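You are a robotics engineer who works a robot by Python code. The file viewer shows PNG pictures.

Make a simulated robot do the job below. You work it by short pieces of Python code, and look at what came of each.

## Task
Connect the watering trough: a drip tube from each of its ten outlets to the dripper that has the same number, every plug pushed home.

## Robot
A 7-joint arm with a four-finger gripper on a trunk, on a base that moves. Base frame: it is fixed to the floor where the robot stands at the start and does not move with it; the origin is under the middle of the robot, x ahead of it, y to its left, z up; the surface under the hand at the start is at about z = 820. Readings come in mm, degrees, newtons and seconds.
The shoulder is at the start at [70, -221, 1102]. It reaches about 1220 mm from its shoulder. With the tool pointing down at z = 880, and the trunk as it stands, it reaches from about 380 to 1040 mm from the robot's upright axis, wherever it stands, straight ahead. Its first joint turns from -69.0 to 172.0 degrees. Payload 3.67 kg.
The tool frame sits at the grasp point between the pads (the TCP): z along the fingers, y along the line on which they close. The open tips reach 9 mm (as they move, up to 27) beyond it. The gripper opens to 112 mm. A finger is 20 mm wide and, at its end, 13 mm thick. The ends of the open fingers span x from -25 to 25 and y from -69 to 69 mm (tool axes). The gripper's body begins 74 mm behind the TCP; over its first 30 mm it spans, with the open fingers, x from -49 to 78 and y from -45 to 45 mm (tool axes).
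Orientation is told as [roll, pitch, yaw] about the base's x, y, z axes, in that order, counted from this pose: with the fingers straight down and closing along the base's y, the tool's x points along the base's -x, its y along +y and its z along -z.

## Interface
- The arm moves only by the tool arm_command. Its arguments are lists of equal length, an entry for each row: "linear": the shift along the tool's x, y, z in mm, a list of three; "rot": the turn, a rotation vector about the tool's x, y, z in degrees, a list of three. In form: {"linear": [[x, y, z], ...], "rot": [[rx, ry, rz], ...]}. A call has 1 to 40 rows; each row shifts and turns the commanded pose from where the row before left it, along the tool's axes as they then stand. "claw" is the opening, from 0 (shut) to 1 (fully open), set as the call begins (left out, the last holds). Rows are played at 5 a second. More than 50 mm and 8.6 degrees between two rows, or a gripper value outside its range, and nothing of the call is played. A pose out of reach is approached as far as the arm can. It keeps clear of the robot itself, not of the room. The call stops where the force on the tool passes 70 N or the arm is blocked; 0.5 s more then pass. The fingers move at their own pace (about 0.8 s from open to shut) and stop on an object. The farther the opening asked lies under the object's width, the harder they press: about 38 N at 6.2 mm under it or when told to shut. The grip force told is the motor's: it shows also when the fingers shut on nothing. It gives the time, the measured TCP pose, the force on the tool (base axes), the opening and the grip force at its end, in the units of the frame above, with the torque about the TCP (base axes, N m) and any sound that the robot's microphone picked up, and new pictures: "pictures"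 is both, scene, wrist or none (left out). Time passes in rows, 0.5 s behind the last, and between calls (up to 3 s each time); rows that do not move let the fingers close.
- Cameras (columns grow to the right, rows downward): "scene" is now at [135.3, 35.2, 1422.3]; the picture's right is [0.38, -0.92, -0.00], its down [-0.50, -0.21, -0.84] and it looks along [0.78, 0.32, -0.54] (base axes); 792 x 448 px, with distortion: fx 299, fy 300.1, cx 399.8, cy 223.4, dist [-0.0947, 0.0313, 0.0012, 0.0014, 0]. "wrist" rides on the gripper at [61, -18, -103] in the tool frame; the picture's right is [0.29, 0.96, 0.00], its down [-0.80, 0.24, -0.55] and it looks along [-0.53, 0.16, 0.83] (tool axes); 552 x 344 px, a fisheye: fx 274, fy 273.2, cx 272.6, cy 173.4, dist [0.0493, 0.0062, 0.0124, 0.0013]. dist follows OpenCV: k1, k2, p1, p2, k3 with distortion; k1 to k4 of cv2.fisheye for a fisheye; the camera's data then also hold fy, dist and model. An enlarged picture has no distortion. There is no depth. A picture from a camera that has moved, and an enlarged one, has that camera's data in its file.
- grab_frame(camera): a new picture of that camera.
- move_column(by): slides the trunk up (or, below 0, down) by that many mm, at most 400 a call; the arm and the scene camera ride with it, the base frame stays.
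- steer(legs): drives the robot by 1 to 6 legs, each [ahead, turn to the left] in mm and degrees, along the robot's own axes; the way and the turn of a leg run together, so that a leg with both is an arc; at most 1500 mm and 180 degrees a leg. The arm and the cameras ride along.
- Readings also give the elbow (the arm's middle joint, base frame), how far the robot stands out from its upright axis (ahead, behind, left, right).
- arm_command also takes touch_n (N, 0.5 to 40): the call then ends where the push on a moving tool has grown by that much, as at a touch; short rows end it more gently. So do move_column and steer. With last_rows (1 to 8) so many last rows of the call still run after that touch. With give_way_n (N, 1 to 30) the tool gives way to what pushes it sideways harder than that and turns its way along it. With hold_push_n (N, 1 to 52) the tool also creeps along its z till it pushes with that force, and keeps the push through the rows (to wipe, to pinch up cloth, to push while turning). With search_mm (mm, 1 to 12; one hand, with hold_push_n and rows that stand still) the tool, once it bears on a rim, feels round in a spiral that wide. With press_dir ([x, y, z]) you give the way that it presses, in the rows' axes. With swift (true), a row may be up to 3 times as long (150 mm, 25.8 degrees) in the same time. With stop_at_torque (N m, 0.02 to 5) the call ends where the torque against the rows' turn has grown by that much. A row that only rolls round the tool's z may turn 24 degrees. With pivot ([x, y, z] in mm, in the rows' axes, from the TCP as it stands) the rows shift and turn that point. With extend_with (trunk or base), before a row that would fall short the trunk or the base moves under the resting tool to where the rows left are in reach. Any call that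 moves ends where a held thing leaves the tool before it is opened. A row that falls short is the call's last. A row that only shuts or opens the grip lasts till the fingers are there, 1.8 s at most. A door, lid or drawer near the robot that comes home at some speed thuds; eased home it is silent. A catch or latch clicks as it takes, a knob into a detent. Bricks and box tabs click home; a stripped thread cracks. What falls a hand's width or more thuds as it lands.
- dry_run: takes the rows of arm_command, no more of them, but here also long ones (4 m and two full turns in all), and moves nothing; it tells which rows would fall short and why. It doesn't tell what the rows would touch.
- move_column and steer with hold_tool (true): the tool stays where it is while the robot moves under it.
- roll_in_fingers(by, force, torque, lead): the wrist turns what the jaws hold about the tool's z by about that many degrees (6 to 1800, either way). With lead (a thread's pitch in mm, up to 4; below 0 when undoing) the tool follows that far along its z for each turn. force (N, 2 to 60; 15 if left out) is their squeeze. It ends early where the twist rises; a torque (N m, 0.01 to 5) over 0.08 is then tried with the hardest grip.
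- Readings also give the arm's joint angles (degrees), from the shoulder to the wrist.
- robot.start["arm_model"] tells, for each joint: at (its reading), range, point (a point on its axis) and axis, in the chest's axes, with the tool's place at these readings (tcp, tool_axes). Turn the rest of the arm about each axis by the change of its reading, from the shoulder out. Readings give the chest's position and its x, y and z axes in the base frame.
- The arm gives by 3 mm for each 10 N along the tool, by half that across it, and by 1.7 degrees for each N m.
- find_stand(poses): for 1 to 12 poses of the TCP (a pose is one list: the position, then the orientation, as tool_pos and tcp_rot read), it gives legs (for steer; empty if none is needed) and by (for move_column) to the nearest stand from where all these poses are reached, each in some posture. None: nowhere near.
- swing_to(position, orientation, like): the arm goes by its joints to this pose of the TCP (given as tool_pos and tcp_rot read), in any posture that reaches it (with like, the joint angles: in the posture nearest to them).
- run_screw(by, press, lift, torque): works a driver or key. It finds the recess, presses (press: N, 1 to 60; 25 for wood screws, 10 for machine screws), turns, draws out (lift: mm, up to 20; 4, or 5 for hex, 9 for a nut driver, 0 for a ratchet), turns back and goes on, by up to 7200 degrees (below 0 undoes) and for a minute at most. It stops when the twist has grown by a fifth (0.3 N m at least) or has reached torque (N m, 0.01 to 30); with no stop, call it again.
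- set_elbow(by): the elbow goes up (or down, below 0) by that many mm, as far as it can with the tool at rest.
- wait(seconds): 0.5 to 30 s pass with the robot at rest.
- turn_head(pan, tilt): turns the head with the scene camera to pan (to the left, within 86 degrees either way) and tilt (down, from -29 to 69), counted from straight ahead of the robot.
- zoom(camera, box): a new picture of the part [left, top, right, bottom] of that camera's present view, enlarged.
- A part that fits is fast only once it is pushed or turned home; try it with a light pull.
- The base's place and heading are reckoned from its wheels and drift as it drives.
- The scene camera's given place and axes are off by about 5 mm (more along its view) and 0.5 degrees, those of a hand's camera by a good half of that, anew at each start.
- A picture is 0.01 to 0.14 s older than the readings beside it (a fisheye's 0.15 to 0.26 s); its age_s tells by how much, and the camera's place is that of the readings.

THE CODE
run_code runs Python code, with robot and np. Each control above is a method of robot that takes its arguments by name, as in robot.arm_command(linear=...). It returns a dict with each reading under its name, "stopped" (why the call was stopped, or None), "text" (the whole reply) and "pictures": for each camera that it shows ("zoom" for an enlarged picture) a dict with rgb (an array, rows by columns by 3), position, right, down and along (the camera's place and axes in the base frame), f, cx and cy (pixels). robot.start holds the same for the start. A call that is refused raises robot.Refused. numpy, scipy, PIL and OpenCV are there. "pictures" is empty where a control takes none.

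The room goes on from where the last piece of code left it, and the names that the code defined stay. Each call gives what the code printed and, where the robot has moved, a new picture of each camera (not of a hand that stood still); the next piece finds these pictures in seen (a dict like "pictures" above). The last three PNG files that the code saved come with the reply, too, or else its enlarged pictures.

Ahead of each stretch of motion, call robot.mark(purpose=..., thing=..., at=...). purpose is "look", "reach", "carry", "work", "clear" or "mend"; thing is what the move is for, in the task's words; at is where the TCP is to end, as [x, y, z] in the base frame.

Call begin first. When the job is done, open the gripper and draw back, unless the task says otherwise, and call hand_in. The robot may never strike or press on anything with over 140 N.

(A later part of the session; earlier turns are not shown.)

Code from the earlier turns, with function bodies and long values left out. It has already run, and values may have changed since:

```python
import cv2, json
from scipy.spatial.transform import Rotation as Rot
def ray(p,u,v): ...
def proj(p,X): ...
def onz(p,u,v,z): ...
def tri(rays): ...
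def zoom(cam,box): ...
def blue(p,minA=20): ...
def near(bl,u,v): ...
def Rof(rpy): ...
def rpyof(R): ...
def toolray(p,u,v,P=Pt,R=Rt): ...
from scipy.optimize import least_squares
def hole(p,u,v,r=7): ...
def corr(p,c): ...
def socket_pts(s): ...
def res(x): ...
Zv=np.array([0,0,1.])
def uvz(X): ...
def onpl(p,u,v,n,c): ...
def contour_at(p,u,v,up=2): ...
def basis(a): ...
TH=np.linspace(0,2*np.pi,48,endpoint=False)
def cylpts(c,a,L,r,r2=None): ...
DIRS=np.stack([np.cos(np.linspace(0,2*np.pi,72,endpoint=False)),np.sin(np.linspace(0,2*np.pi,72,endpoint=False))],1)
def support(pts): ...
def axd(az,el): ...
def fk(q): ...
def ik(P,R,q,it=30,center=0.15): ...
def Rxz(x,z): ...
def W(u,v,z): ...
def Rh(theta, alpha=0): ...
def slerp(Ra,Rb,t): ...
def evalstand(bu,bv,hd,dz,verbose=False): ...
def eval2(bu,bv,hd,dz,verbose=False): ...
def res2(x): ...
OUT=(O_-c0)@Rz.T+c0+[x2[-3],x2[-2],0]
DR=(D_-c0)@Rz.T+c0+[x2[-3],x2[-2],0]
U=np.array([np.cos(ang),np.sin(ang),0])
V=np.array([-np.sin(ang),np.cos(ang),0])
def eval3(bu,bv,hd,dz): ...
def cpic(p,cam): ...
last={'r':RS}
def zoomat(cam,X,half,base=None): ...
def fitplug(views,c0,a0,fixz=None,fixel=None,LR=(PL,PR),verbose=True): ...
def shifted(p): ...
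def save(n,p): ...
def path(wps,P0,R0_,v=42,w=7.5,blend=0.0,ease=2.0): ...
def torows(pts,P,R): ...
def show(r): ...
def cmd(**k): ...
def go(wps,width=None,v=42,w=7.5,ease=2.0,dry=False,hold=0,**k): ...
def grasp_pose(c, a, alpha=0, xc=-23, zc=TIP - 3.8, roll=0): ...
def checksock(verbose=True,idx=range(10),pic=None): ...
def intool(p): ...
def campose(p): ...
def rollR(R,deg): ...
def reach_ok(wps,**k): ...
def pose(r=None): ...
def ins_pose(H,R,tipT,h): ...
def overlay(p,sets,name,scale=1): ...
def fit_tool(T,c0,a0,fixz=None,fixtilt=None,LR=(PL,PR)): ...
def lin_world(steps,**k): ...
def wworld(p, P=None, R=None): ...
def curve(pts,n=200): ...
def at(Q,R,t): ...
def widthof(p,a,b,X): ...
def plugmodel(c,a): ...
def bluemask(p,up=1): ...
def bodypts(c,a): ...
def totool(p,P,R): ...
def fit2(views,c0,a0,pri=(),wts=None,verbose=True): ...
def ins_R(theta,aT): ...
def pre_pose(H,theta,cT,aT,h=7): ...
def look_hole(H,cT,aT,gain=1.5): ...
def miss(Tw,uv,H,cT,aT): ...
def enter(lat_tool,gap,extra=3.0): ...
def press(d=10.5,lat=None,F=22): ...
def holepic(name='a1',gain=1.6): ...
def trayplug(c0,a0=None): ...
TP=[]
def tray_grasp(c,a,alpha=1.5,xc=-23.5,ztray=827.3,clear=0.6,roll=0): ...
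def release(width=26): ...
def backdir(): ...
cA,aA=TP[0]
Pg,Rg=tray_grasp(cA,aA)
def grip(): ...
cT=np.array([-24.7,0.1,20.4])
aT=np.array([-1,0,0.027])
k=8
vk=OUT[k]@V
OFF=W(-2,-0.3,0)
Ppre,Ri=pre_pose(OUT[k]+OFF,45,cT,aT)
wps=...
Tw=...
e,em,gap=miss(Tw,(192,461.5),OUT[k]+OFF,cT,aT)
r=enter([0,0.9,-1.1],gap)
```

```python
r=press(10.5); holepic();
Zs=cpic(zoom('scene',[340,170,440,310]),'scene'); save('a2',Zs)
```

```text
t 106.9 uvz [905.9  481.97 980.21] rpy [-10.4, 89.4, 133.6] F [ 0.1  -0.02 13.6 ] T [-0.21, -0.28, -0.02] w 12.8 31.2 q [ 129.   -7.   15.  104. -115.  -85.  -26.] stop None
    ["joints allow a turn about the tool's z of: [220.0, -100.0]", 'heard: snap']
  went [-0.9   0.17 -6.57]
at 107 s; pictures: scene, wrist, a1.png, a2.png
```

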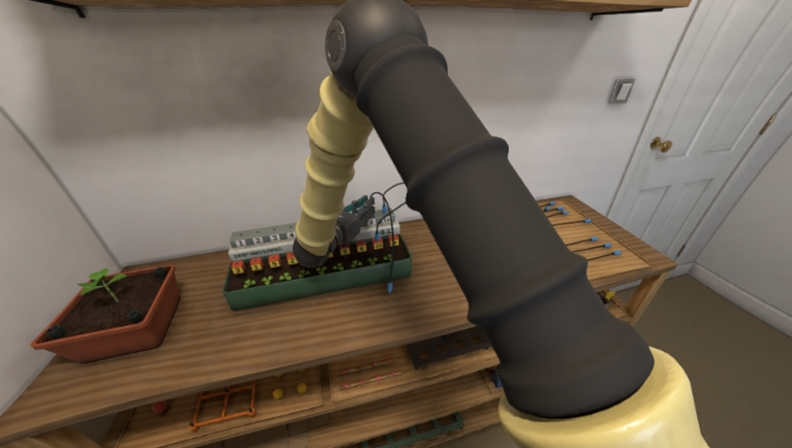

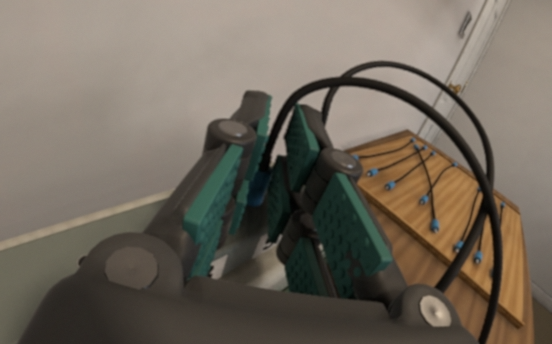

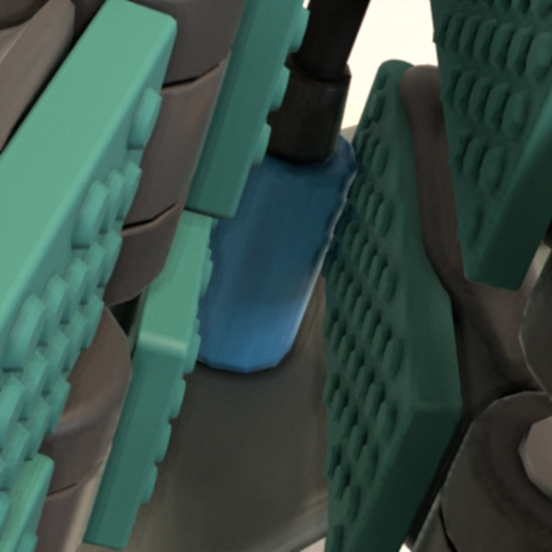

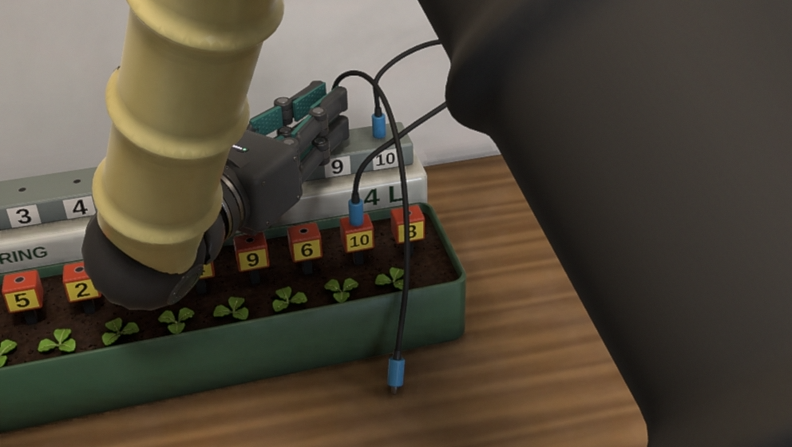

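```python
def to_tray(i,name,via=(),roll=0,zt=827.8,back=70):
    global cA,aA,Pg,Rg
    cA,aA=TP[i]; Pg,Rg=tray_grasp(cA,aA,xc=-22.8,ztray=zt,roll=roll)
    P,R,h=backdir()
    wps=[(P-h*back+Zv*14,R,22)]+[(p,slerp(R,Rg,t)) for p,t in via]+[(Pg-Rg[:,2]*55,Rg),(Pg,Rg,14)]
    if not reach_ok(wps): return None
    robot.mark(purpose='clear',thing='seated plug',at=[float(a) for a in wps[0][0]])
    release()
    robot.mark(purpose='reach',thing=name,at=[float(a) for a in Pg])
    r=go(wps,ease=2); print('aim',uvz(Pg))
    return check_tray()
def check_tray():
    global cT,aT
    P,R=pose(); Zw=zoom('wrist',[215,130,315,230]); Tw=intool(Zw)
    a0=R.T@aA; c0=R.T@(np.array([cA[0],cA[1],834.8])-P); up=R.T@Zv
    cT,aT=fit2([Tw],c0,a0,pri=[lambda c,a:(a@up)/0.005,lambda c,a:((c-c0)@up)/0.3],wts=[0.01])
    print('expected',c0); overlay(Tw,plugmodel(cT,aT),'a2')
    return Tw
Tw=to_tray(1,'plug of the drip tube for outlet 8',via=[(W(720,520,1040),0.25),(W(680,300,1000),0.65)])
Zs=cpic(zoom('scene',[330,160,470,320]),'scene'); save('a3',Zs)
```

```text
t 108.3 uvz [906.54 481.83 980.23] rpy [-8.5, 89.6, 135.4] F [0.57 0.42 0.2 ] T [-0.02, 0.05, 0.04] w 26.5 0.1 q [ 129.   -7.   15.  104. -115.  -85.  -26.] stop None
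    ['mean force: [-0.19, -0.03, -0.06]', "joints allow a turn about the tool's z of: [220.0, -90.0]"]
t 113.3 uvz [673.26  87.32 855.47] rpy [0.2, -1.8, 96.5] F [ 1.03  4.6  14.8 ] T [-0.22, -0.19, -0.04] w 27.2 0.0 q [165.  72.  -0. 111. -77. -69. -62.] stop None
    ["joints allow a turn about the tool's z of: [340.0, -110.0]"]
aim [672.07  87.24 855.75]
fit [-22.22  -1.57  21.35] [-1.   -0.01  0.03] shifts [-0.    0.   -0.17] cost 7.3
expected [-22.59   0.99  21.39]
at 113 s; pictures: scene, wrist, a2.png, a3.png
```

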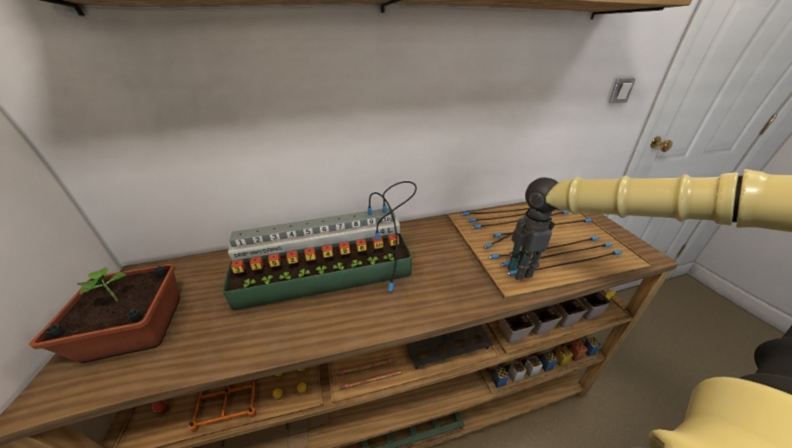

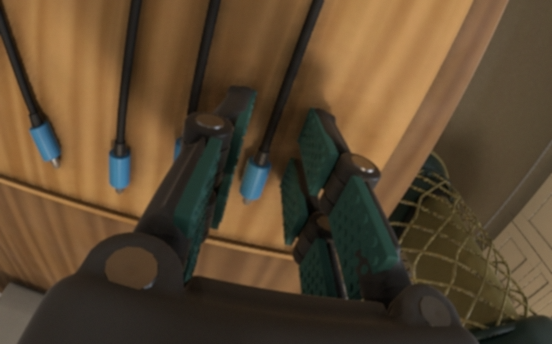

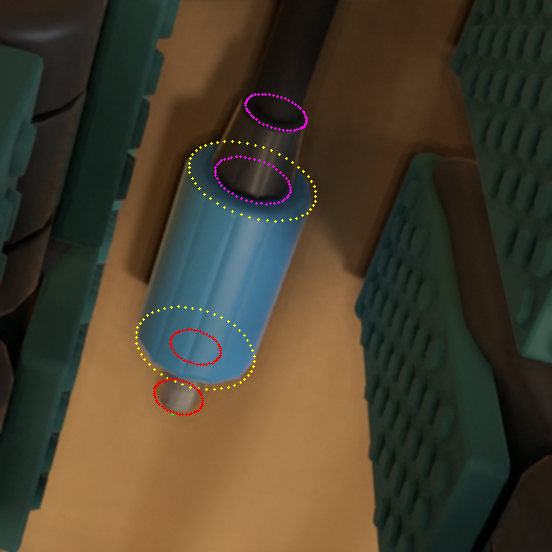

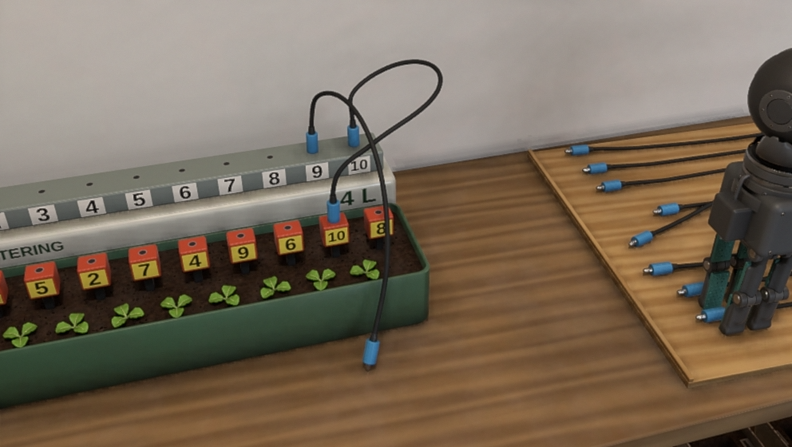

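```python
EST={}
def cmd(**k):
    r=robot.arm_command(**k); last['r']=r; show(r)
    Pm,Rm=pose()
    if r['stopped'] or 'out of reach' in r['text'] or not EST:
        EST['P'],EST['R']=Pm,Rm; EST['loaded']=False
    else:
        P,R=EST['P'],EST['R']
        for l,t in zip(k['linear'],k['rot']):
            P=P+R@np.array(l,float); R=R@Rot.from_rotvec(np.radians(t)).as_matrix()
        F=np.linalg.norm(r['ft_force']); mv=np.linalg.norm(np.array(k['linear'],float).sum(0))
        if F<2.5 and mv>1.5:
            g=0.75 if mv>60 else 0.35
            P=P+(Pm-P)*g; R=slerp(R,Rm,g)
        EST['P'],EST['R']=P,R
    return r
def cpose(): return (EST['P'].copy(),EST['R'].copy()) if EST else pose()
def go(wps,width=None,v=42,w=7.5,ease=2.0,hold=0,**k):
    P,R=cpose(); lin,rot=torows(path(wps,P,R,v,w,ease=ease),P,R)
    lin+=[[0,0,0]]*hold; rot+=[[0,0,0]]*hold
    if width is not None: k['claw']=float(width/112)
    for i in range(0,len(lin),40):
        r=cmd(linear=lin[i:i+40],rot=rot[i:i+40],**k)
        if r['stopped']: break
    return r
def reach_ok(wps,**k):
    P,R=cpose(); lin,rot=torows(path(wps,P,R,k.get('v',42),k.get('w',7.5),ease=k.get('ease',2.0)),P,R)
    t=robot.dry_run(linear=lin[:40],rot=rot[:40])['text']; ok='every row is in reach' in t
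    if not ok: print(len(lin),t)
    return ok
r=cmd(linear=[[0.5,-0.7,-3.0],[0.8,-0.7,-1.0]],rot=[[0,0,0]]*2)
Tw=check_tray()
```

```text
t 114.0 uvz [674.16  86.91 856.2 ] rpy [0.4, -2.0, 96.6] F [0.01 4.55 6.9 ] T [-0.02, -0.11, 0.04] w 27.2 0.0 q [165.  72.  -0. 110. -77. -69. -62.] stop None
    ["joints allow a turn about the tool's z of: [340.0, -110.0]"]
fit [-23.39  -0.57  22.16] [-1.   -0.01  0.03] shifts [-0.    0.   -0.01] cost 8.3
expected [-22.86   1.79  22.23]
at 114 s; pictures: scene, wrist, a2.png
```

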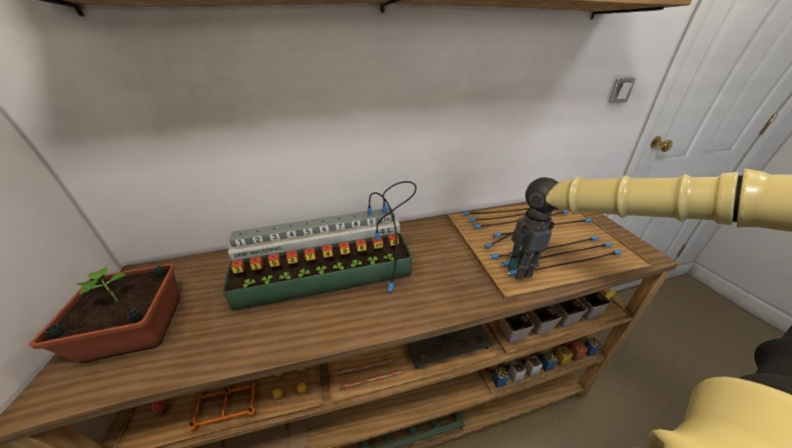

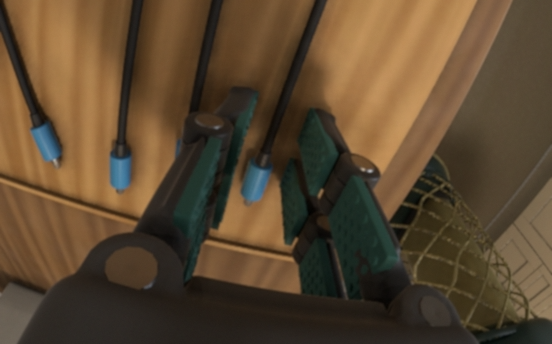

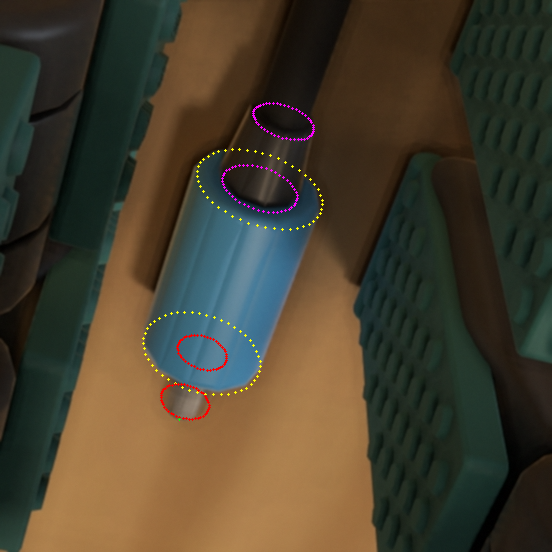

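```python
EST['P']=EST['P']-Zv*3.4-V*0.8
r=cmd(linear=[[-0.5,0,-2.5],[0,0,0],[0,0,0],[0,0,0]],rot=[[0,0,0]]*4,claw=4/112)
def inhand(z,tilt,name='a2',x0=-23):
    # held plug: its depth and lean are known from the grasp; the picture gives the rest
    global cT,aT
    Zw=zoom('wrist',[215,130,315,230]); Tw=intool(Zw)
    ct=contour_at(Tw,*proj(Tw,np.array([x0,0,z]))[0]); sp=support(ct)
    angs=np.degrees(np.arctan2(DIRS[:,1],DIRS[:,0])); sel=(angs>=35)&(angs<=105)
    a=np.array([-1,0,tilt]); a/=np.linalg.norm(a)
    f=lambda x: np.r_[((support(proj(Tw,bodypts(np.array([x[0],x[1],z]),a)))-sp)[sel])/2,(x[1]-0.1)/0.15]
    s=least_squares(f,[x0,0.1],loss='soft_l1'); cT=np.array([s.x[0],s.x[1],z]); aT=a
    print('in hand',cT,aT.round(3),'cost',round(s.cost,1)); Tv=dict(Tw); Tv['rgb']=np.clip(Tw['rgb']*1.4,0,255); overlay(Tv,plugmodel(cT,aT),name); return Tw
Tw=inhand(20.6,0.03)
```

```text
t 114.9 uvz [673.39  85.15 855.9 ] rpy [0.5, -2.0, 96.6] F [-0.35  0.36  0.  ] T [-0.02, 0.0, 0.0] w 12.6 31.3 q [165.  72.  -0. 110. -77. -69. -62.] stop None
    ['mean force: [-0.02, -0.15, 1.0]', "joints allow a turn about the tool's z of: [340.0, -110.0]"]
in hand [-24.58   0.02  20.6 ] [-1.    0.    0.03] cost 0.6
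at 115 s; pictures: scene, wrist, a2.png
```

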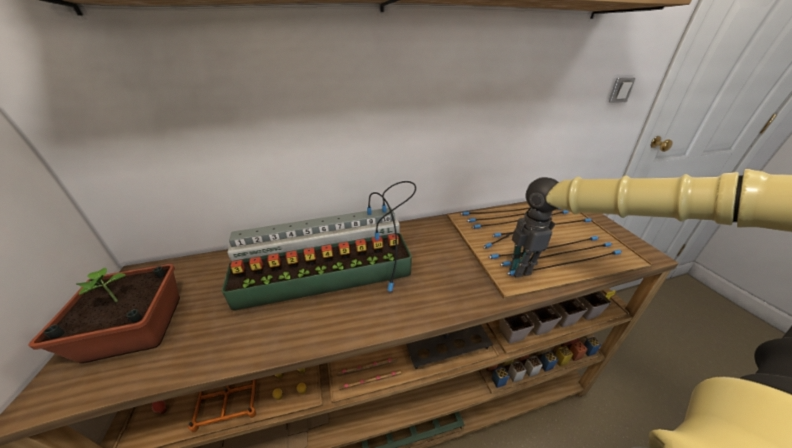

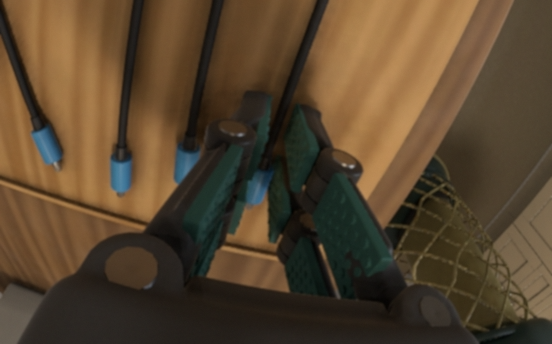

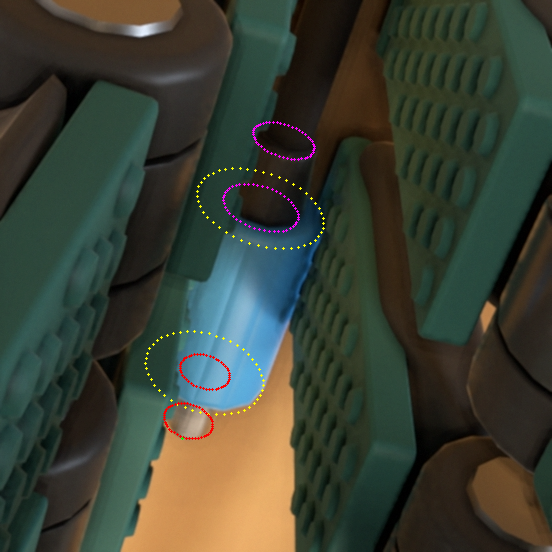

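```python
def find_hole(Tw,Hm,up,dbg=False):
    # fit the light ring round the dark hole, near where the model puts it
    g=cv2.GaussianBlur(Tw['rgb'].astype(np.float32).max(2),(0,0),1.0)
    e1,e2=basis(up)[1:]; best=(-1e9,None)
    from scipy.ndimage import map_coordinates
    cs_,sn=np.cos(TH)[:,None],np.sin(TH)[:,None]; circ=cs_*e1+sn*e2
    p0=proj(Tw,Hm)[0]; A=proj(Tw,Hm+3.45*circ)-p0; B=proj(Tw,Hm+2.6*circ)-p0
    ok=A[:,0]>-0.5*np.abs(A[:,0]).max()
    for du in np.arange(-45,46,1.):
        dv=np.arange(-55,56,1.)[:,None]
        a=map_coordinates(g,[p0[1]+dv+A[ok,1],p0[0]+du+A[ok,0]+0*dv],order=1,mode='nearest'); b=map_coordinates(g,[p0[1]+dv+B[ok,1],p0[0]+du+B[ok,0]+0*dv],order=1,mode='nearest')
        s=np.percentile((a-b)/(a+b+10),25,axis=1); i=s.argmax()
        if s[i]>best[0]: best=(s[i],p0+[du,dv[i,0]])
    print('hole px',best[1],'score',round(float(best[0]),2)); return best[1],A
def aim_hole(H):
    P,R=pose(); Zw=zoom('wrist',[215,145,305,235]); Tw=intool(Zw); up=R.T@Zv; Hm=R.T@(H-P)
    uv,A=find_hole(Tw,Hm,up)
    im=np.clip(Tw['rgb']*1.5,0,255).astype(np.uint8).copy()
    for u,v in (uv+A)[::2]: cv2.circle(im,(int(round(u)),int(round(v))),1,(0,255,255),-1)
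    overlay(dict(Tw,rgb=im),plugmodel(cT,aT),'a1')
    return miss(Tw,uv,H,cT,aT)
def carry_out(k,theta=45,first=None,dv=160):
    global Ppre,Ri
    P,R=cpose(); vk=OUT[k]@V; Rc=rollR(Rh(35,-5),60)
    Ppre,Ri=pre_pose(OUT[k]+OFF,theta,cT,aT); tn=np.tan(np.radians(theta))
    wps=(first or [(P+Zv*35,R,18),(W(690,270,1090),slerp(R,Rc,0.55))])+[(W(705,450,1190),slerp(R,Rc,0.95)),(W(692,vk+dv-60,1180),Rc,36),(W(692,vk+dv,1150),Rc,22),
       (W(705,vk+dv-8,1090),rollR(Rh(36,-4),55),24),(W(775,vk+105,1030),rollR(Rh(min(40,theta),-2),38),28),(W(850,vk+55*tn,1006),rollR(Ri,14),24),(Ppre+Zv*4,Ri,20),(Ppre,Ri,8)]
    if not reach_ok(wps,ease=2.5): return None
    robot.mark(purpose='carry',thing='drip tube for outlet %d'%(k+1),at=[float(a) for a in Ppre])
    r=go(wps,ease=2.5); print('aim',uvz(Ppre))
    return aim_hole(OUT[k]+OFF)
k=7
res_=carry_out(k)
Zs=cpic(zoom('scene',[280,160,460,330]),'scene'); save('a2',Zs)
```

```text
t 124.9 uvz [909.36 526.04 996.2 ] rpy [5.4, 87.8, 149.0] F [-0.85 -0.27 -0.2 ] T [0.0, 0.0, 0.0] w 12.6 31.7 q [ 130.   -8.   18.  101. -112.  -86.  -30.] stop None
    ["joints allow a turn about the tool's z of: [220.0, -100.0]"]
aim [907.03 527.17 996.18]
hole px [193.44 458.38] score 0.32
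hole [-52.5    0.96  19.29] gap 6.9 miss by picture [-0.09  0.93 -2.14] by model [-0.08  0.51 -1.99]
at 125 s; pictures: scene, wrist, a1.png, a2.png
```

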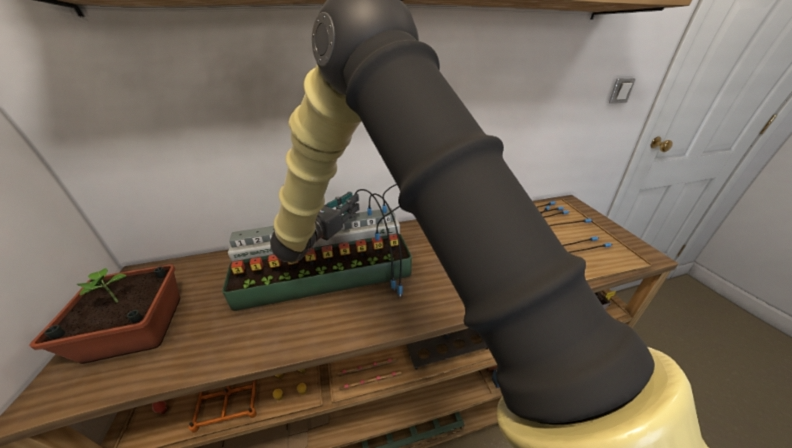

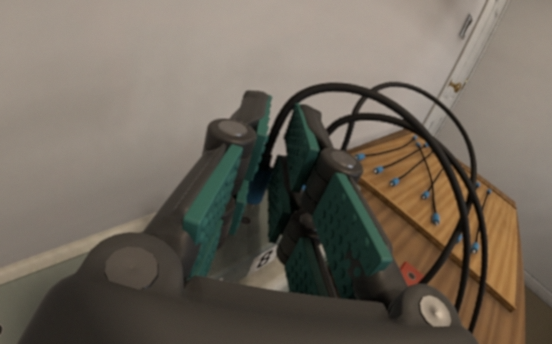

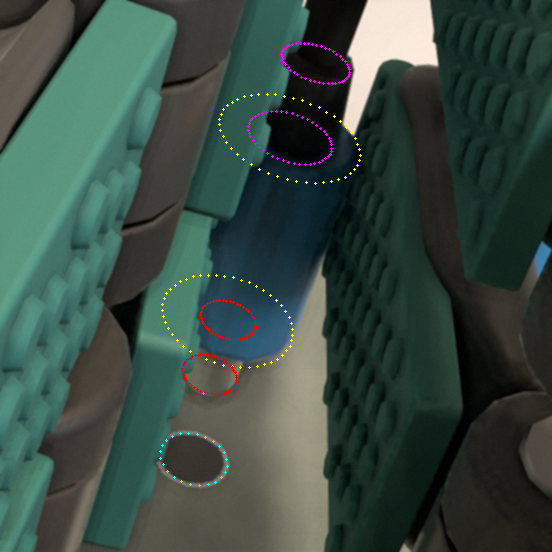

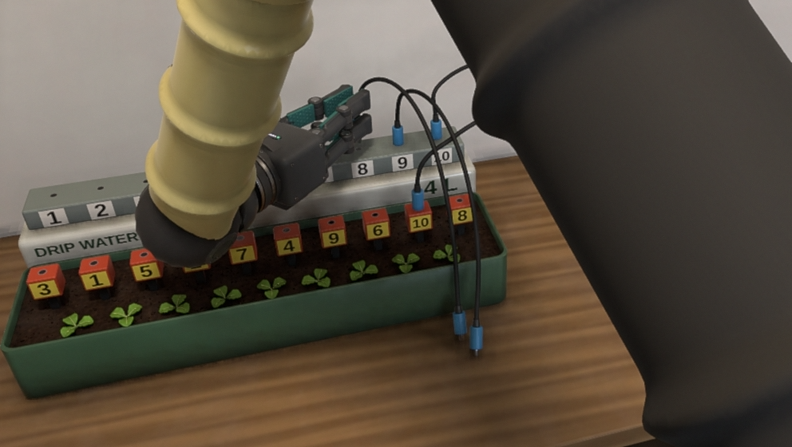

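```python
def insert(lat,gap,name,H):
    P,R=pose()
    robot.mark(purpose='work',thing='plug into '+name,at=[float(a) for a in P-Zv*(gap+10)])
    r=enter(lat,gap); holepic('a1')
    return r
def pin_in():
    # the hole's ring must lie round the pin, just under the plug's nose
    P,R=pose(); Zw=zoom('wrist',[215,145,305,235]); Tw=intool(Zw); return Tw
r=insert([0,0.9,-1.6],7.8,'outlet 8',OUT[k])
```

```text
t 126.6 uvz [907.49 526.85 986.73] rpy [4.4, 88.1, 147.9] F [-0.48  0.18  3.9 ] T [-0.07, -0.08, -0.02] w 12.6 31.2 q [ 129.   -8.   18.  101. -112.  -86.  -30.] stop None
    ["joints allow a turn about the tool's z of: [220.0, -100.0]"]
  went [-1.87  0.81 -9.46] of 10.8
at 127 s; pictures: scene, wrist, a1.png
```

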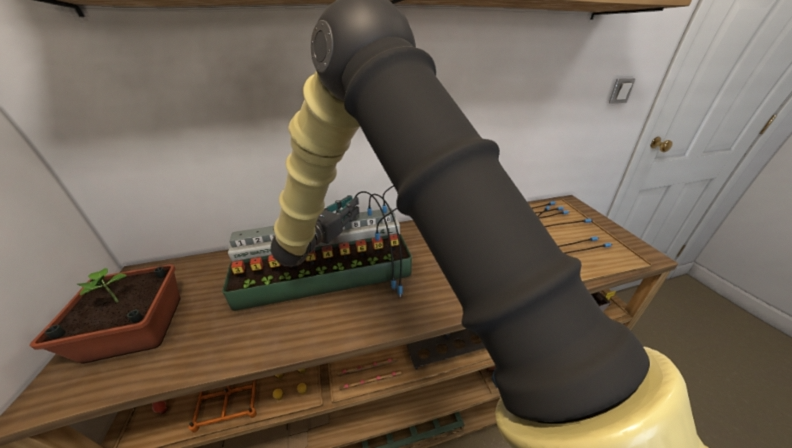

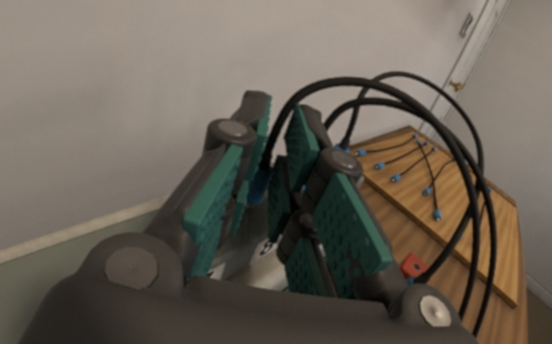

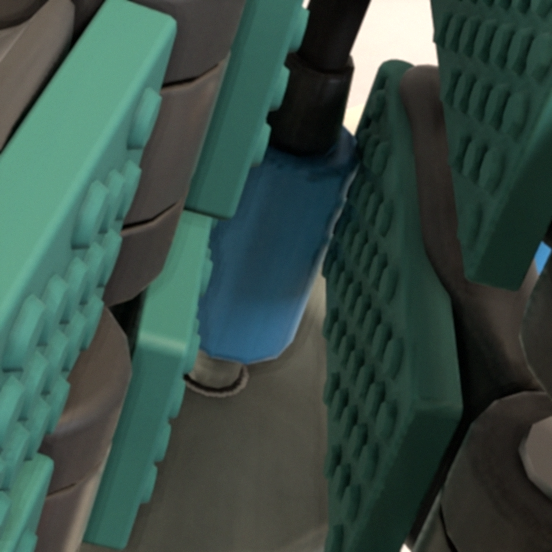

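```python
r=press(10.5); holepic();
Zs=cpic(zoom('scene',[345,175,435,305]),'scene'); save('a2',Zs)
Zs2=cpic(zoom('scene',[370,265,430,305]),'scene'); save('a3',Zs2)
```

```text
t 128.6 uvz [907.13 527.8  981.3 ] rpy [-5.0, 88.7, 138.5] F [ 1.11  3.17 12.8 ] T [-0.11, -0.34, 0.04] w 12.6 31.1 q [ 128.   -9.   18.  101. -112.  -86.  -29.] stop None
    ["joints allow a turn about the tool's z of: [220.0, -100.0]", 'heard: snap']
  went [-0.37  0.95 -5.43]
at 129 s; pictures: scene, wrist, a1.png, a2.png, a3.png
```

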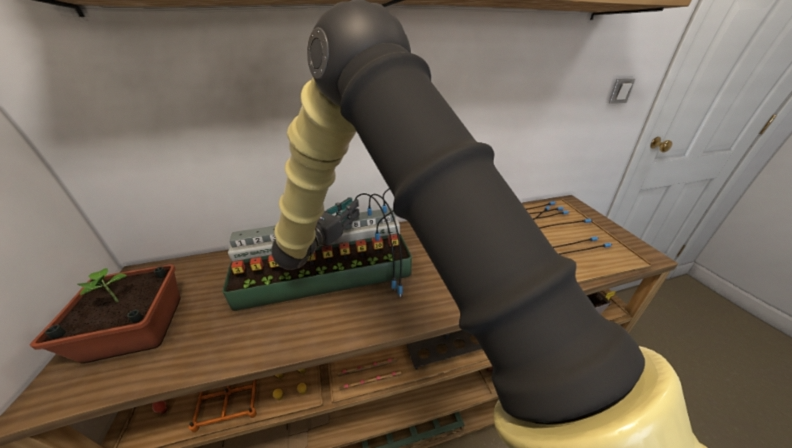

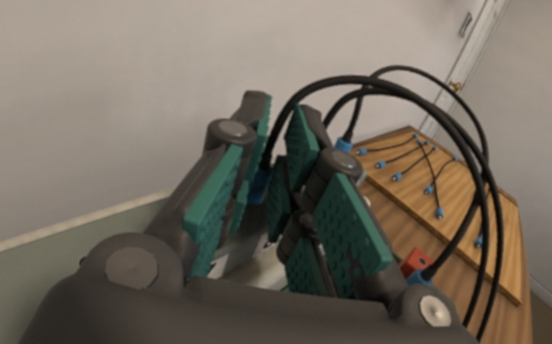

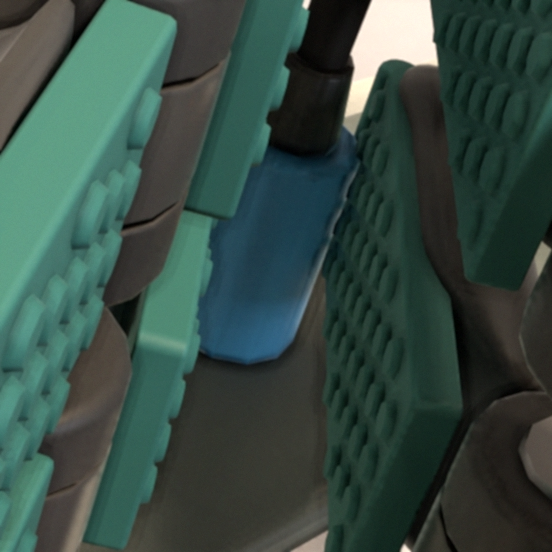

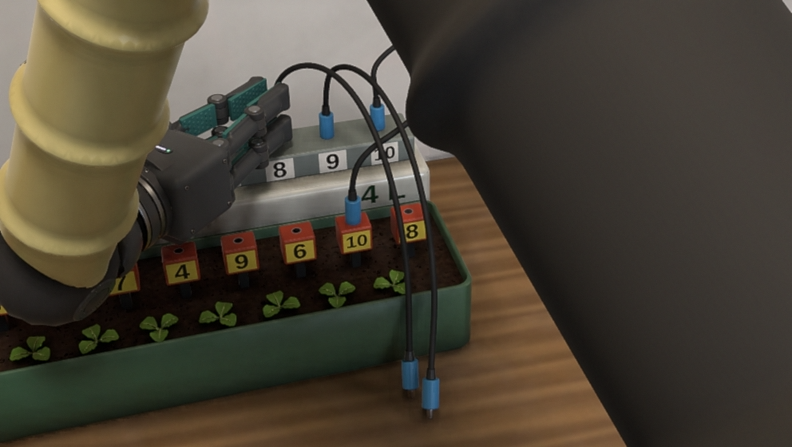

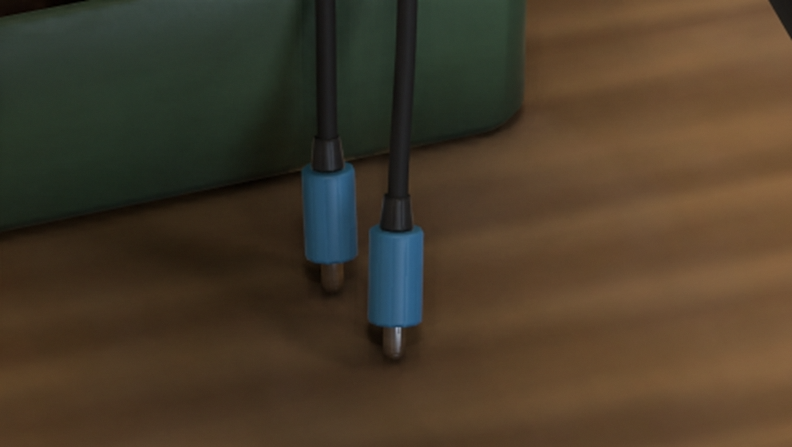

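```python
ZTAB=822.0
def fitB1(Z,uv,incl=50,head=16,tipuv=None):
    a0=np.cos(np.radians(incl))*(-U*np.cos(np.radians(head))+V*np.sin(np.radians(head)))-Zv*np.sin(np.radians(incl))
    c0=onz(Z,*uv,ZTAB+2.75-18.3*a0[2])
    pri=[lambda c,a:((c+18.3*a)[2]-ZTAB-2.75)/0.3]
    c,a=fit2([Z],c0,a0,pri=pri,wts=[0.01],verbose=False); descr(c,a); return c,a
def descr(c,a): print('plug',uvz(c),'incl %.1f head %.1f'%(incl_of(a),head_of(a)),'tip z %.1f'%((c+18.3*a)[2]-2.75))
def incl_of(a): return float(np.degrees(np.arcsin(-a[2])))
def head_of(a): return float(np.degrees(np.arctan2(a@V,-(a@U))))
def graspB(c,a,alpha=14,theta=None,prot=5.0,depth=7.0):
    # tool z at alpha to the plug's normal; closing line level unless theta is given
    th=head_of(a) if theta is None else theta
    hz=np.cos(np.radians(th))*U-np.sin(np.radians(th))*V
    y=np.cross(hz,Zv); y=y-a*(y@a); y/=np.linalg.norm(y)
    n=np.cross(-a,y)
    z=n*np.cos(np.radians(alpha))+a*np.sin(np.radians(alpha)); R=np.stack([np.cross(y,z),y,z],1)
    corner=c+a*(11-prot)+n*depth
    P=corner-R@np.array([-25,0,26.0])
    pts=np.array([P+R@np.array([x,yy,26.7]) for x in (-25,25) for yy in (-26,26)])
    print('grasp',uvz(P),'pitch %.0f'%np.degrees(np.arcsin(-z[2])),'in tool',R.T@(c-P),'lowest',pts[:,2].min().round(1),'max u',uvz(pts)[:,0].max().round(1),'at z',pts[uvz(pts)[:,0].argmax(),2].round(0))
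    return P,R
c8,a8=fitB1(Zs2,(330,215)); cB,aB=fitB1(Zs2,(396,277))
Pg,Rg=graspB(cB,aB)
overlay(Zs2,plugmodel(cB,aB)+plugmodel(c8,a8),'a1')
```

```text
plug [723.6  446.69 840.92] incl 62.0 head 12.6 tip z 822.0
plug [699.97 436.91 840.11] incl 57.0 head 17.7 tip z 822.0
grasp [702.97 435.95 867.33] pitch 47 in tool [-20.87  -0.    17.76] lowest 830.8 max u 745.6 at z 865.0
at 129 s; pictures: a1.png
```

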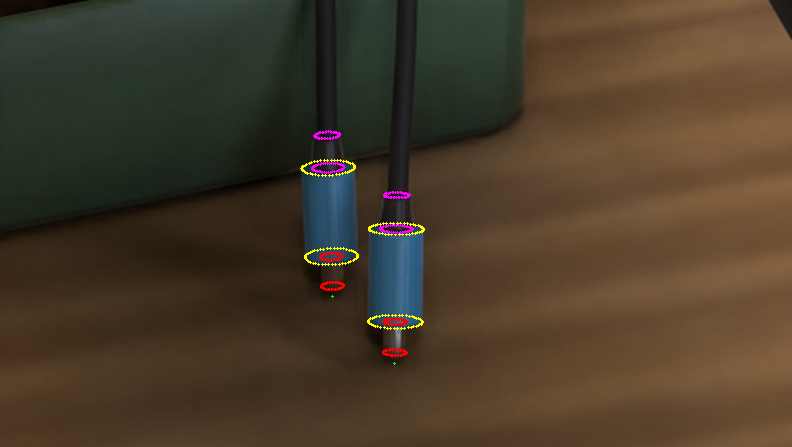

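```python
def to_B(c,a,name,via=(),alpha=8,depth=6.5,theta=None,back=70,width=26,stand=42,rel=True):
    global Pg,Rg
    Pg,Rg=graspB(c,a,alpha=alpha,depth=depth,theta=theta); pre=Pg-Rg[:,2]*stand
    P,R,h=backdir()
    wps=[(P-h*back+Zv*12,R,22)]+[(p,slerp(R,Rg,t),34) for p,t in via]+[(pre-Rg[:,2]*14,Rg,32),(pre,Rg,14)]
    if not reach_ok(wps): return None
    if rel:
        robot.mark(purpose='clear',thing='seated plug',at=[float(x) for x in wps[0][0]])
        release(width)
    robot.mark(purpose='reach',thing=name,at=[float(x) for x in Pg])
    r=go(wps,ease=2); return r
r=to_B(cB,aB,'free plug of the tube of outlet 9',via=[(W(720,560,985),0.4)])
Zw=zoom('wrist',[190,70,330,210]); Ww=wworld(Zw); overlay(Ww,plugmodel(cB,aB),'a1')
Zs=cpic(zoom('scene',[310,170,470,330]),'scene'); save('a2',Zs)
```

```text
grasp [698.97 437.23 867.46] pitch 41 in tool [-19.96   0.    18.73] lowest 831.1 max u 741.7 at z 869.0
t 130.0 uvz [907.39 527.71 981.08] rpy [-7.4, 88.7, 136.2] F [-1.1  -0.54  0.  ] T [0.0, 0.0, 0.01] w 25.7 0.1 q [ 128.   -9.   18.  101. -112.  -86.  -28.] stop None
    ['mean force: [-0.29, 0.02, 0.34]', "joints allow a turn about the tool's z of: [220.0, -100.0]"]
t 133.7 uvz [669.47 446.84 892.87] rpy [0.1, 49.1, 171.5] F [-1.02  0.57  0.2 ] T [-0.01, 0.03, 0.01] w 25.7 0.1 q [ 142.   17.   19.  142. -136.  -61.  -28.] stop None
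    ["joints allow a turn about the tool's z of: [270.0, -90.0]"]
at 134 s; pictures: scene, wrist, a1.png, a2.png
```

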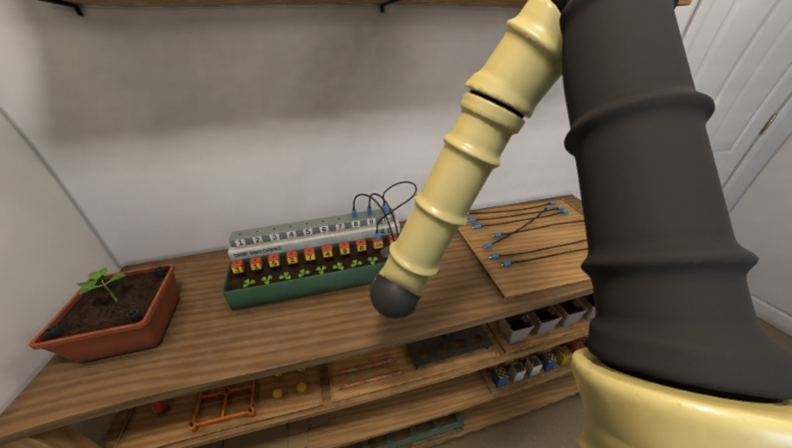

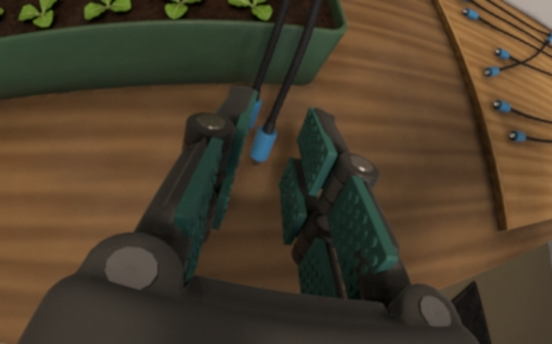

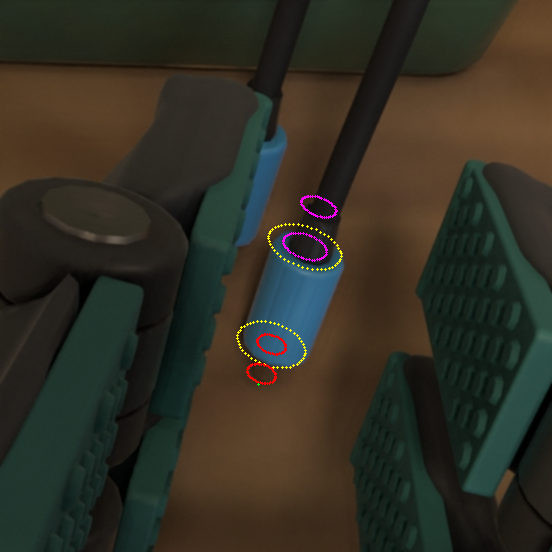

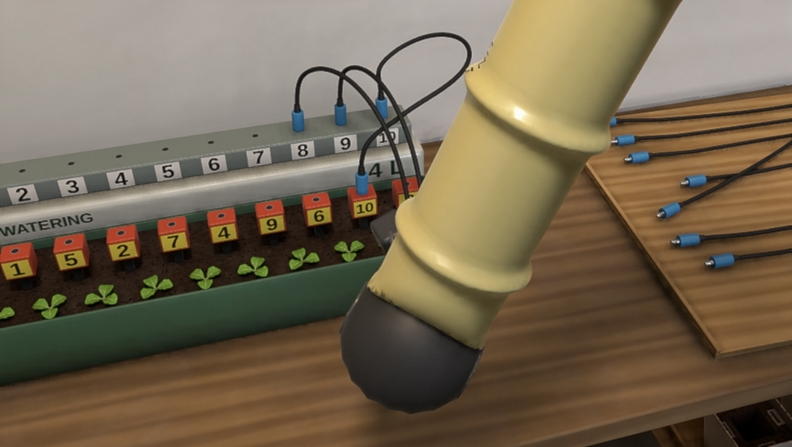

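```python
tabpri=[lambda c,a:((c+18.3*a)[2]-ZTAB-2.75)/0.7]
c1,a1=fit2([Ww],cB,aB,pri=tabpri,wts=[0.01],verbose=False); descr(c1,a1)
c2,a2=fit2([Ww,Zs2],cB,aB,pri=tabpri,wts=[0.7,1.5],verbose=True); descr(c2,a2)
overlay(Ww,plugmodel(c2,a2),'a1')
```

```text
plug [699.07 436.31 840.6 ] incl 60.2 head 17.7 tip z 822.0
fit [622.86 539.76 840.29] [-0.52  0.08 -0.85] shifts [ 0.09  0.02 -0.79 -0.28 -0.17  0.06] cost 8.4
plug [699.23 436.32 840.29] incl 58.2 head 18.0 tip z 822.0
at 134 s; pictures: a1.png
```

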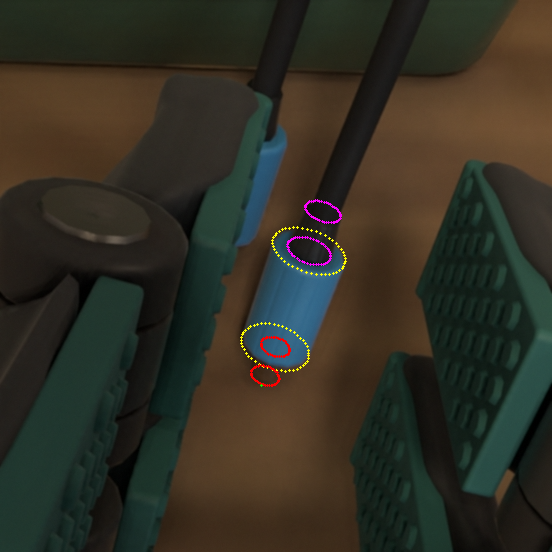

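```python
def closein(c,a,alpha=8,depth=6.5,theta=None,prot=5.0,width=None,shift=0):
    global Pg,Rg,cT,aT
    Pg,Rg=graspB(c,a,alpha=alpha,depth=depth,theta=theta,prot=prot); Pg=Pg+Rg[:,1]*shift
    P,R=pose(); Pe,Re=cpose(); Pt_=Pe+(Pg-P); Rt_=Rg@R.T@Re
    r=go([(Pt_-Rg[:,2]*18,Rt_,14),(Pt_,Rt_,9)],ease=1.5,width=width)
    c0,a0=Rg.T@(c-Pg),Rg.T@a
    Zw=zoom('wrist',[215,130,315,230]); Tw=intool(Zw)
    cT,aT=fit2([Tw],c0,a0,pri=[lambda c,a:(c[2]-c0[2])/0.8,lambda c,a:(a[2]-a0[2])/0.02],wts=[0.01]); print('planned',c0,a0.round(3))
    overlay(Tw,plugmodel(cT,aT),'a1'); return Tw
Tw=closein(c2,a2,width=23)
```

```text
grasp [697.68 436.82 867.62] pitch 40 in tool [-19.96   0.    18.73] lowest 831.3 max u 740.4 at z 870.0
t 135.1 uvz [697.74 436.73 868.8 ] rpy [0.2, 50.1, 171.0] F [ 0.37 -0.87 -0.3 ] T [-0.02, -0.02, 0.01] w 22.8 0.1 q [ 138.   18.   18.  138. -140.  -62.  -27.] stop None
    ["joints allow a turn about the tool's z of: [270.0, -90.0]"]
fit [-18.73  -1.95  19.05] [-0.99  0.    0.15] shifts [ 0.   -0.   -0.37] cost 7.1
planned [-19.96   0.    18.73] [-0.99 -0.    0.14]
at 135 s; pictures: scene, wrist, a1.png
```

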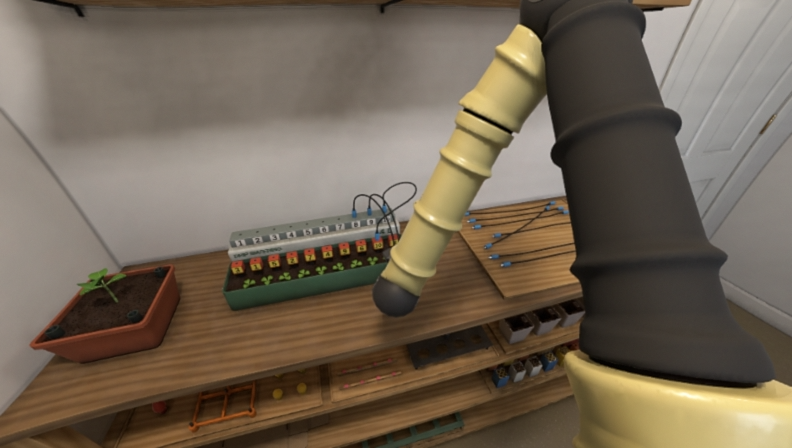

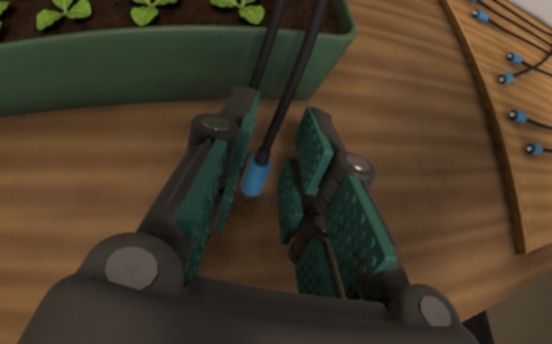

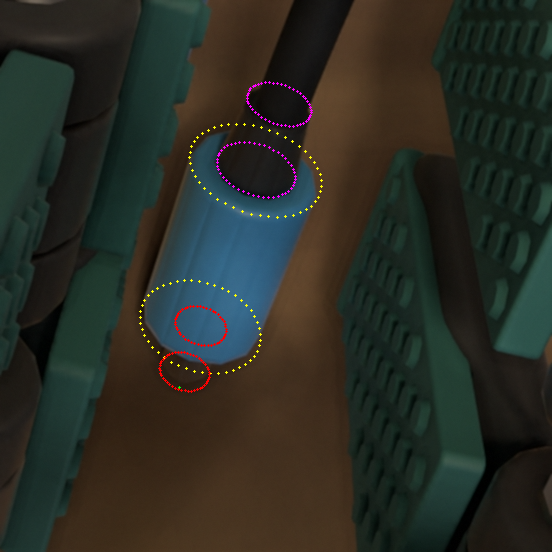

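```python
def gripB(dx=0,dy=0):
    global cT
    z,t=cT[2],aT[2]/-aT[0]
    if abs(dx)+abs(dy)>0.5: cmd(linear=[[dx,dy,0],[0,0,0],[0,0,0]],rot=[[0,0,0]]*3,claw=4/112)
    else: grip()
    return inhand(z,t,x0=cT[0]-dx)
def carry_dr(j,theta,via,name):
    global Ppre,Ri
    Ppre,Ri=pre_pose(DR[j]+OFF,theta,cT,aT); P,R=cpose()
    wps=[(p,slerp(R,Ri,t),s) for p,t,s in via]+[(Ppre+Zv*10-Ri[:,2]*8,Ri,24),(Ppre,Ri,9)]
    if not reach_ok(wps): return None
    robot.mark(purpose='carry',thing='plug for dripper '+name,at=[float(a) for a in Ppre])
    r=go(wps,ease=2); print('aim',uvz(Ppre))
    return aim_hole(DR[j]+OFF)
Tw=gripB(0.8,-1.2)
if 12<last['r']['grip_width']<13.6:
    res_=carry_dr(6,35,[(W(695,438,905),0.15,18),(W(708,480,968),0.55,28),(W(760,550,990),0.9,28)],'9')
    Zs=cpic(zoom('scene',[290,150,470,320]),'scene'); save('a3',Zs)
```

```text
t 135.8 uvz [698.22 437.72 869.03] rpy [0.1, 50.1, 171.0] F [ 0.24  0.27 -1.1 ] T [0.01, -0.02, -0.01] w 13.0 31.9 q [ 138.   18.   18.  138. -139.  -62.  -27.] stop None
    ['mean force: [-0.03, 0.26, 0.21]', "joints allow a turn about the tool's z of: [270.0, -90.0]"]
in hand [-19.93  -0.44  19.05] [-0.99  0.    0.15] cost 5.2
t 139.2 uvz [804.14 565.99 974.17] rpy [-2.0, 81.6, 151.9] F [ 0.97 -0.25  0.  ] T [0.02, -0.01, -0.03] w 13.0 32.5 q [ 134.   -6.   26.  117. -116.  -86.  -23.] stop None
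    ["joints allow a turn about the tool's z of: [210.0, -70.0]"]
aim [804.97 567.92 973.56]
hole px [185.56 390.21] score 0.41
hole [-48.17  -1.33  24.07] gap 7.7 miss by picture [ 0.11 -0.89  0.73] by model [-0.09 -1.86 -0.58]
at 139 s; pictures: scene, wrist, a2.png, a1.png, a3.png
```

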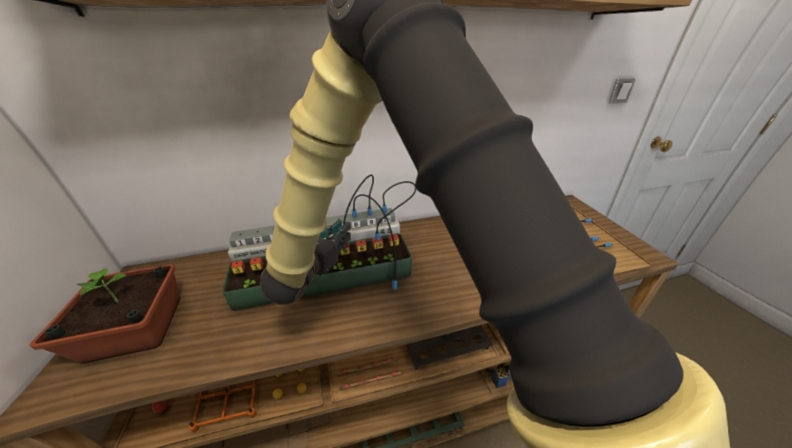

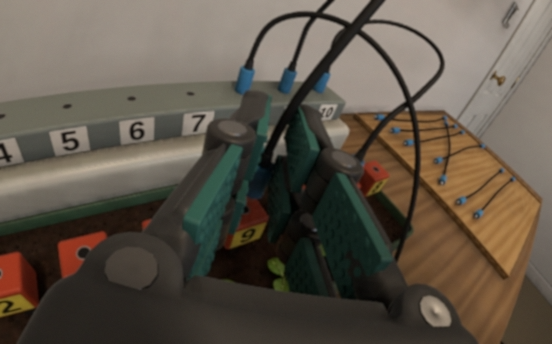

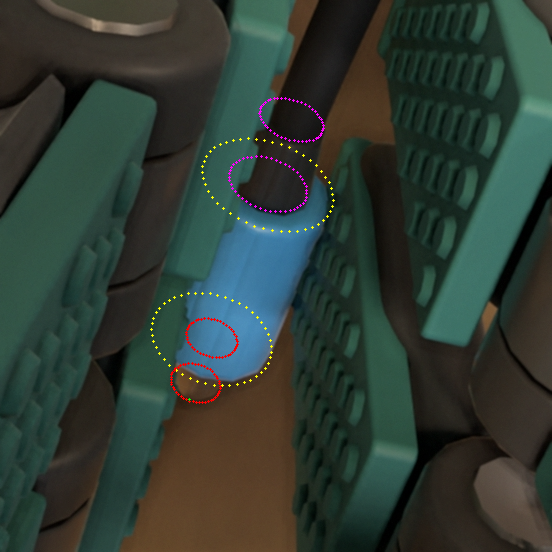

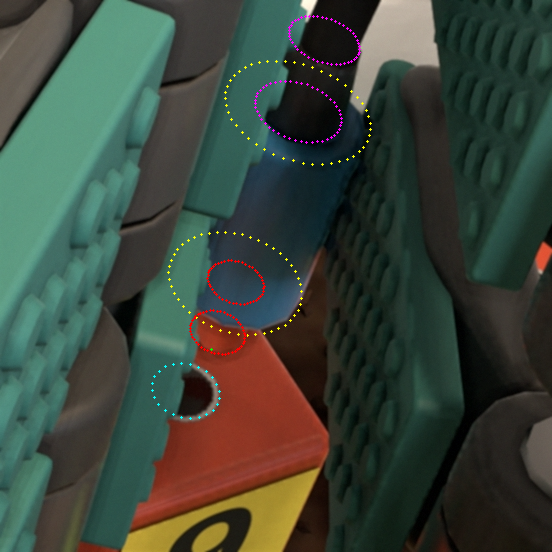

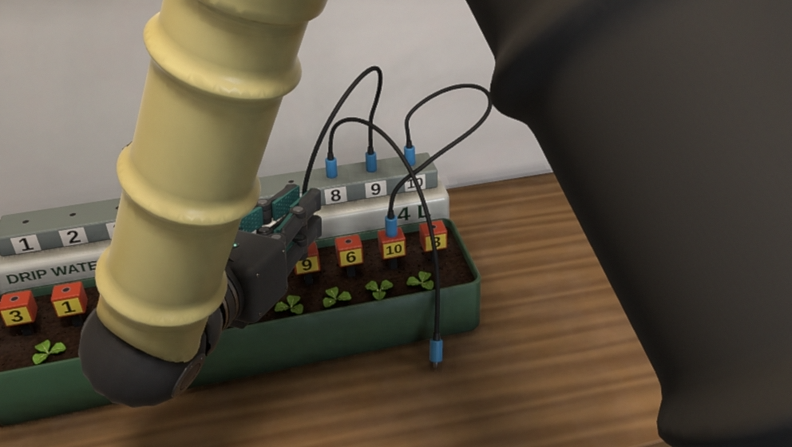

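```python
r=insert([0,-0.9,0.2],7.7,'dripper 9',DR[6])
```

```text
t 140.9 uvz [805.21 567.11 969.83] rpy [-2.0, 81.7, 151.8] F [-0.59 -0.51  2.9 ] T [-0.02, -0.05, 0.0] w 13.0 31.9 q [ 134.   -6.   26.  117. -116.  -86.  -23.] stop stopped in row 6: the force on the tool changed by as much as was asked; the commanded pose now lies on the row's line, as far along as the tool got
    ["joints allow a turn about the tool's z of: [210.0, -60.0]", "stopped in row 6: the force on the tool changed by as much as was asked; the commanded pose now lies on the row's line, as far along as the tool got"]
  went [ 1.07  1.12 -4.34] of 10.7
at 141 s; pictures: scene, wrist, a1.png
```

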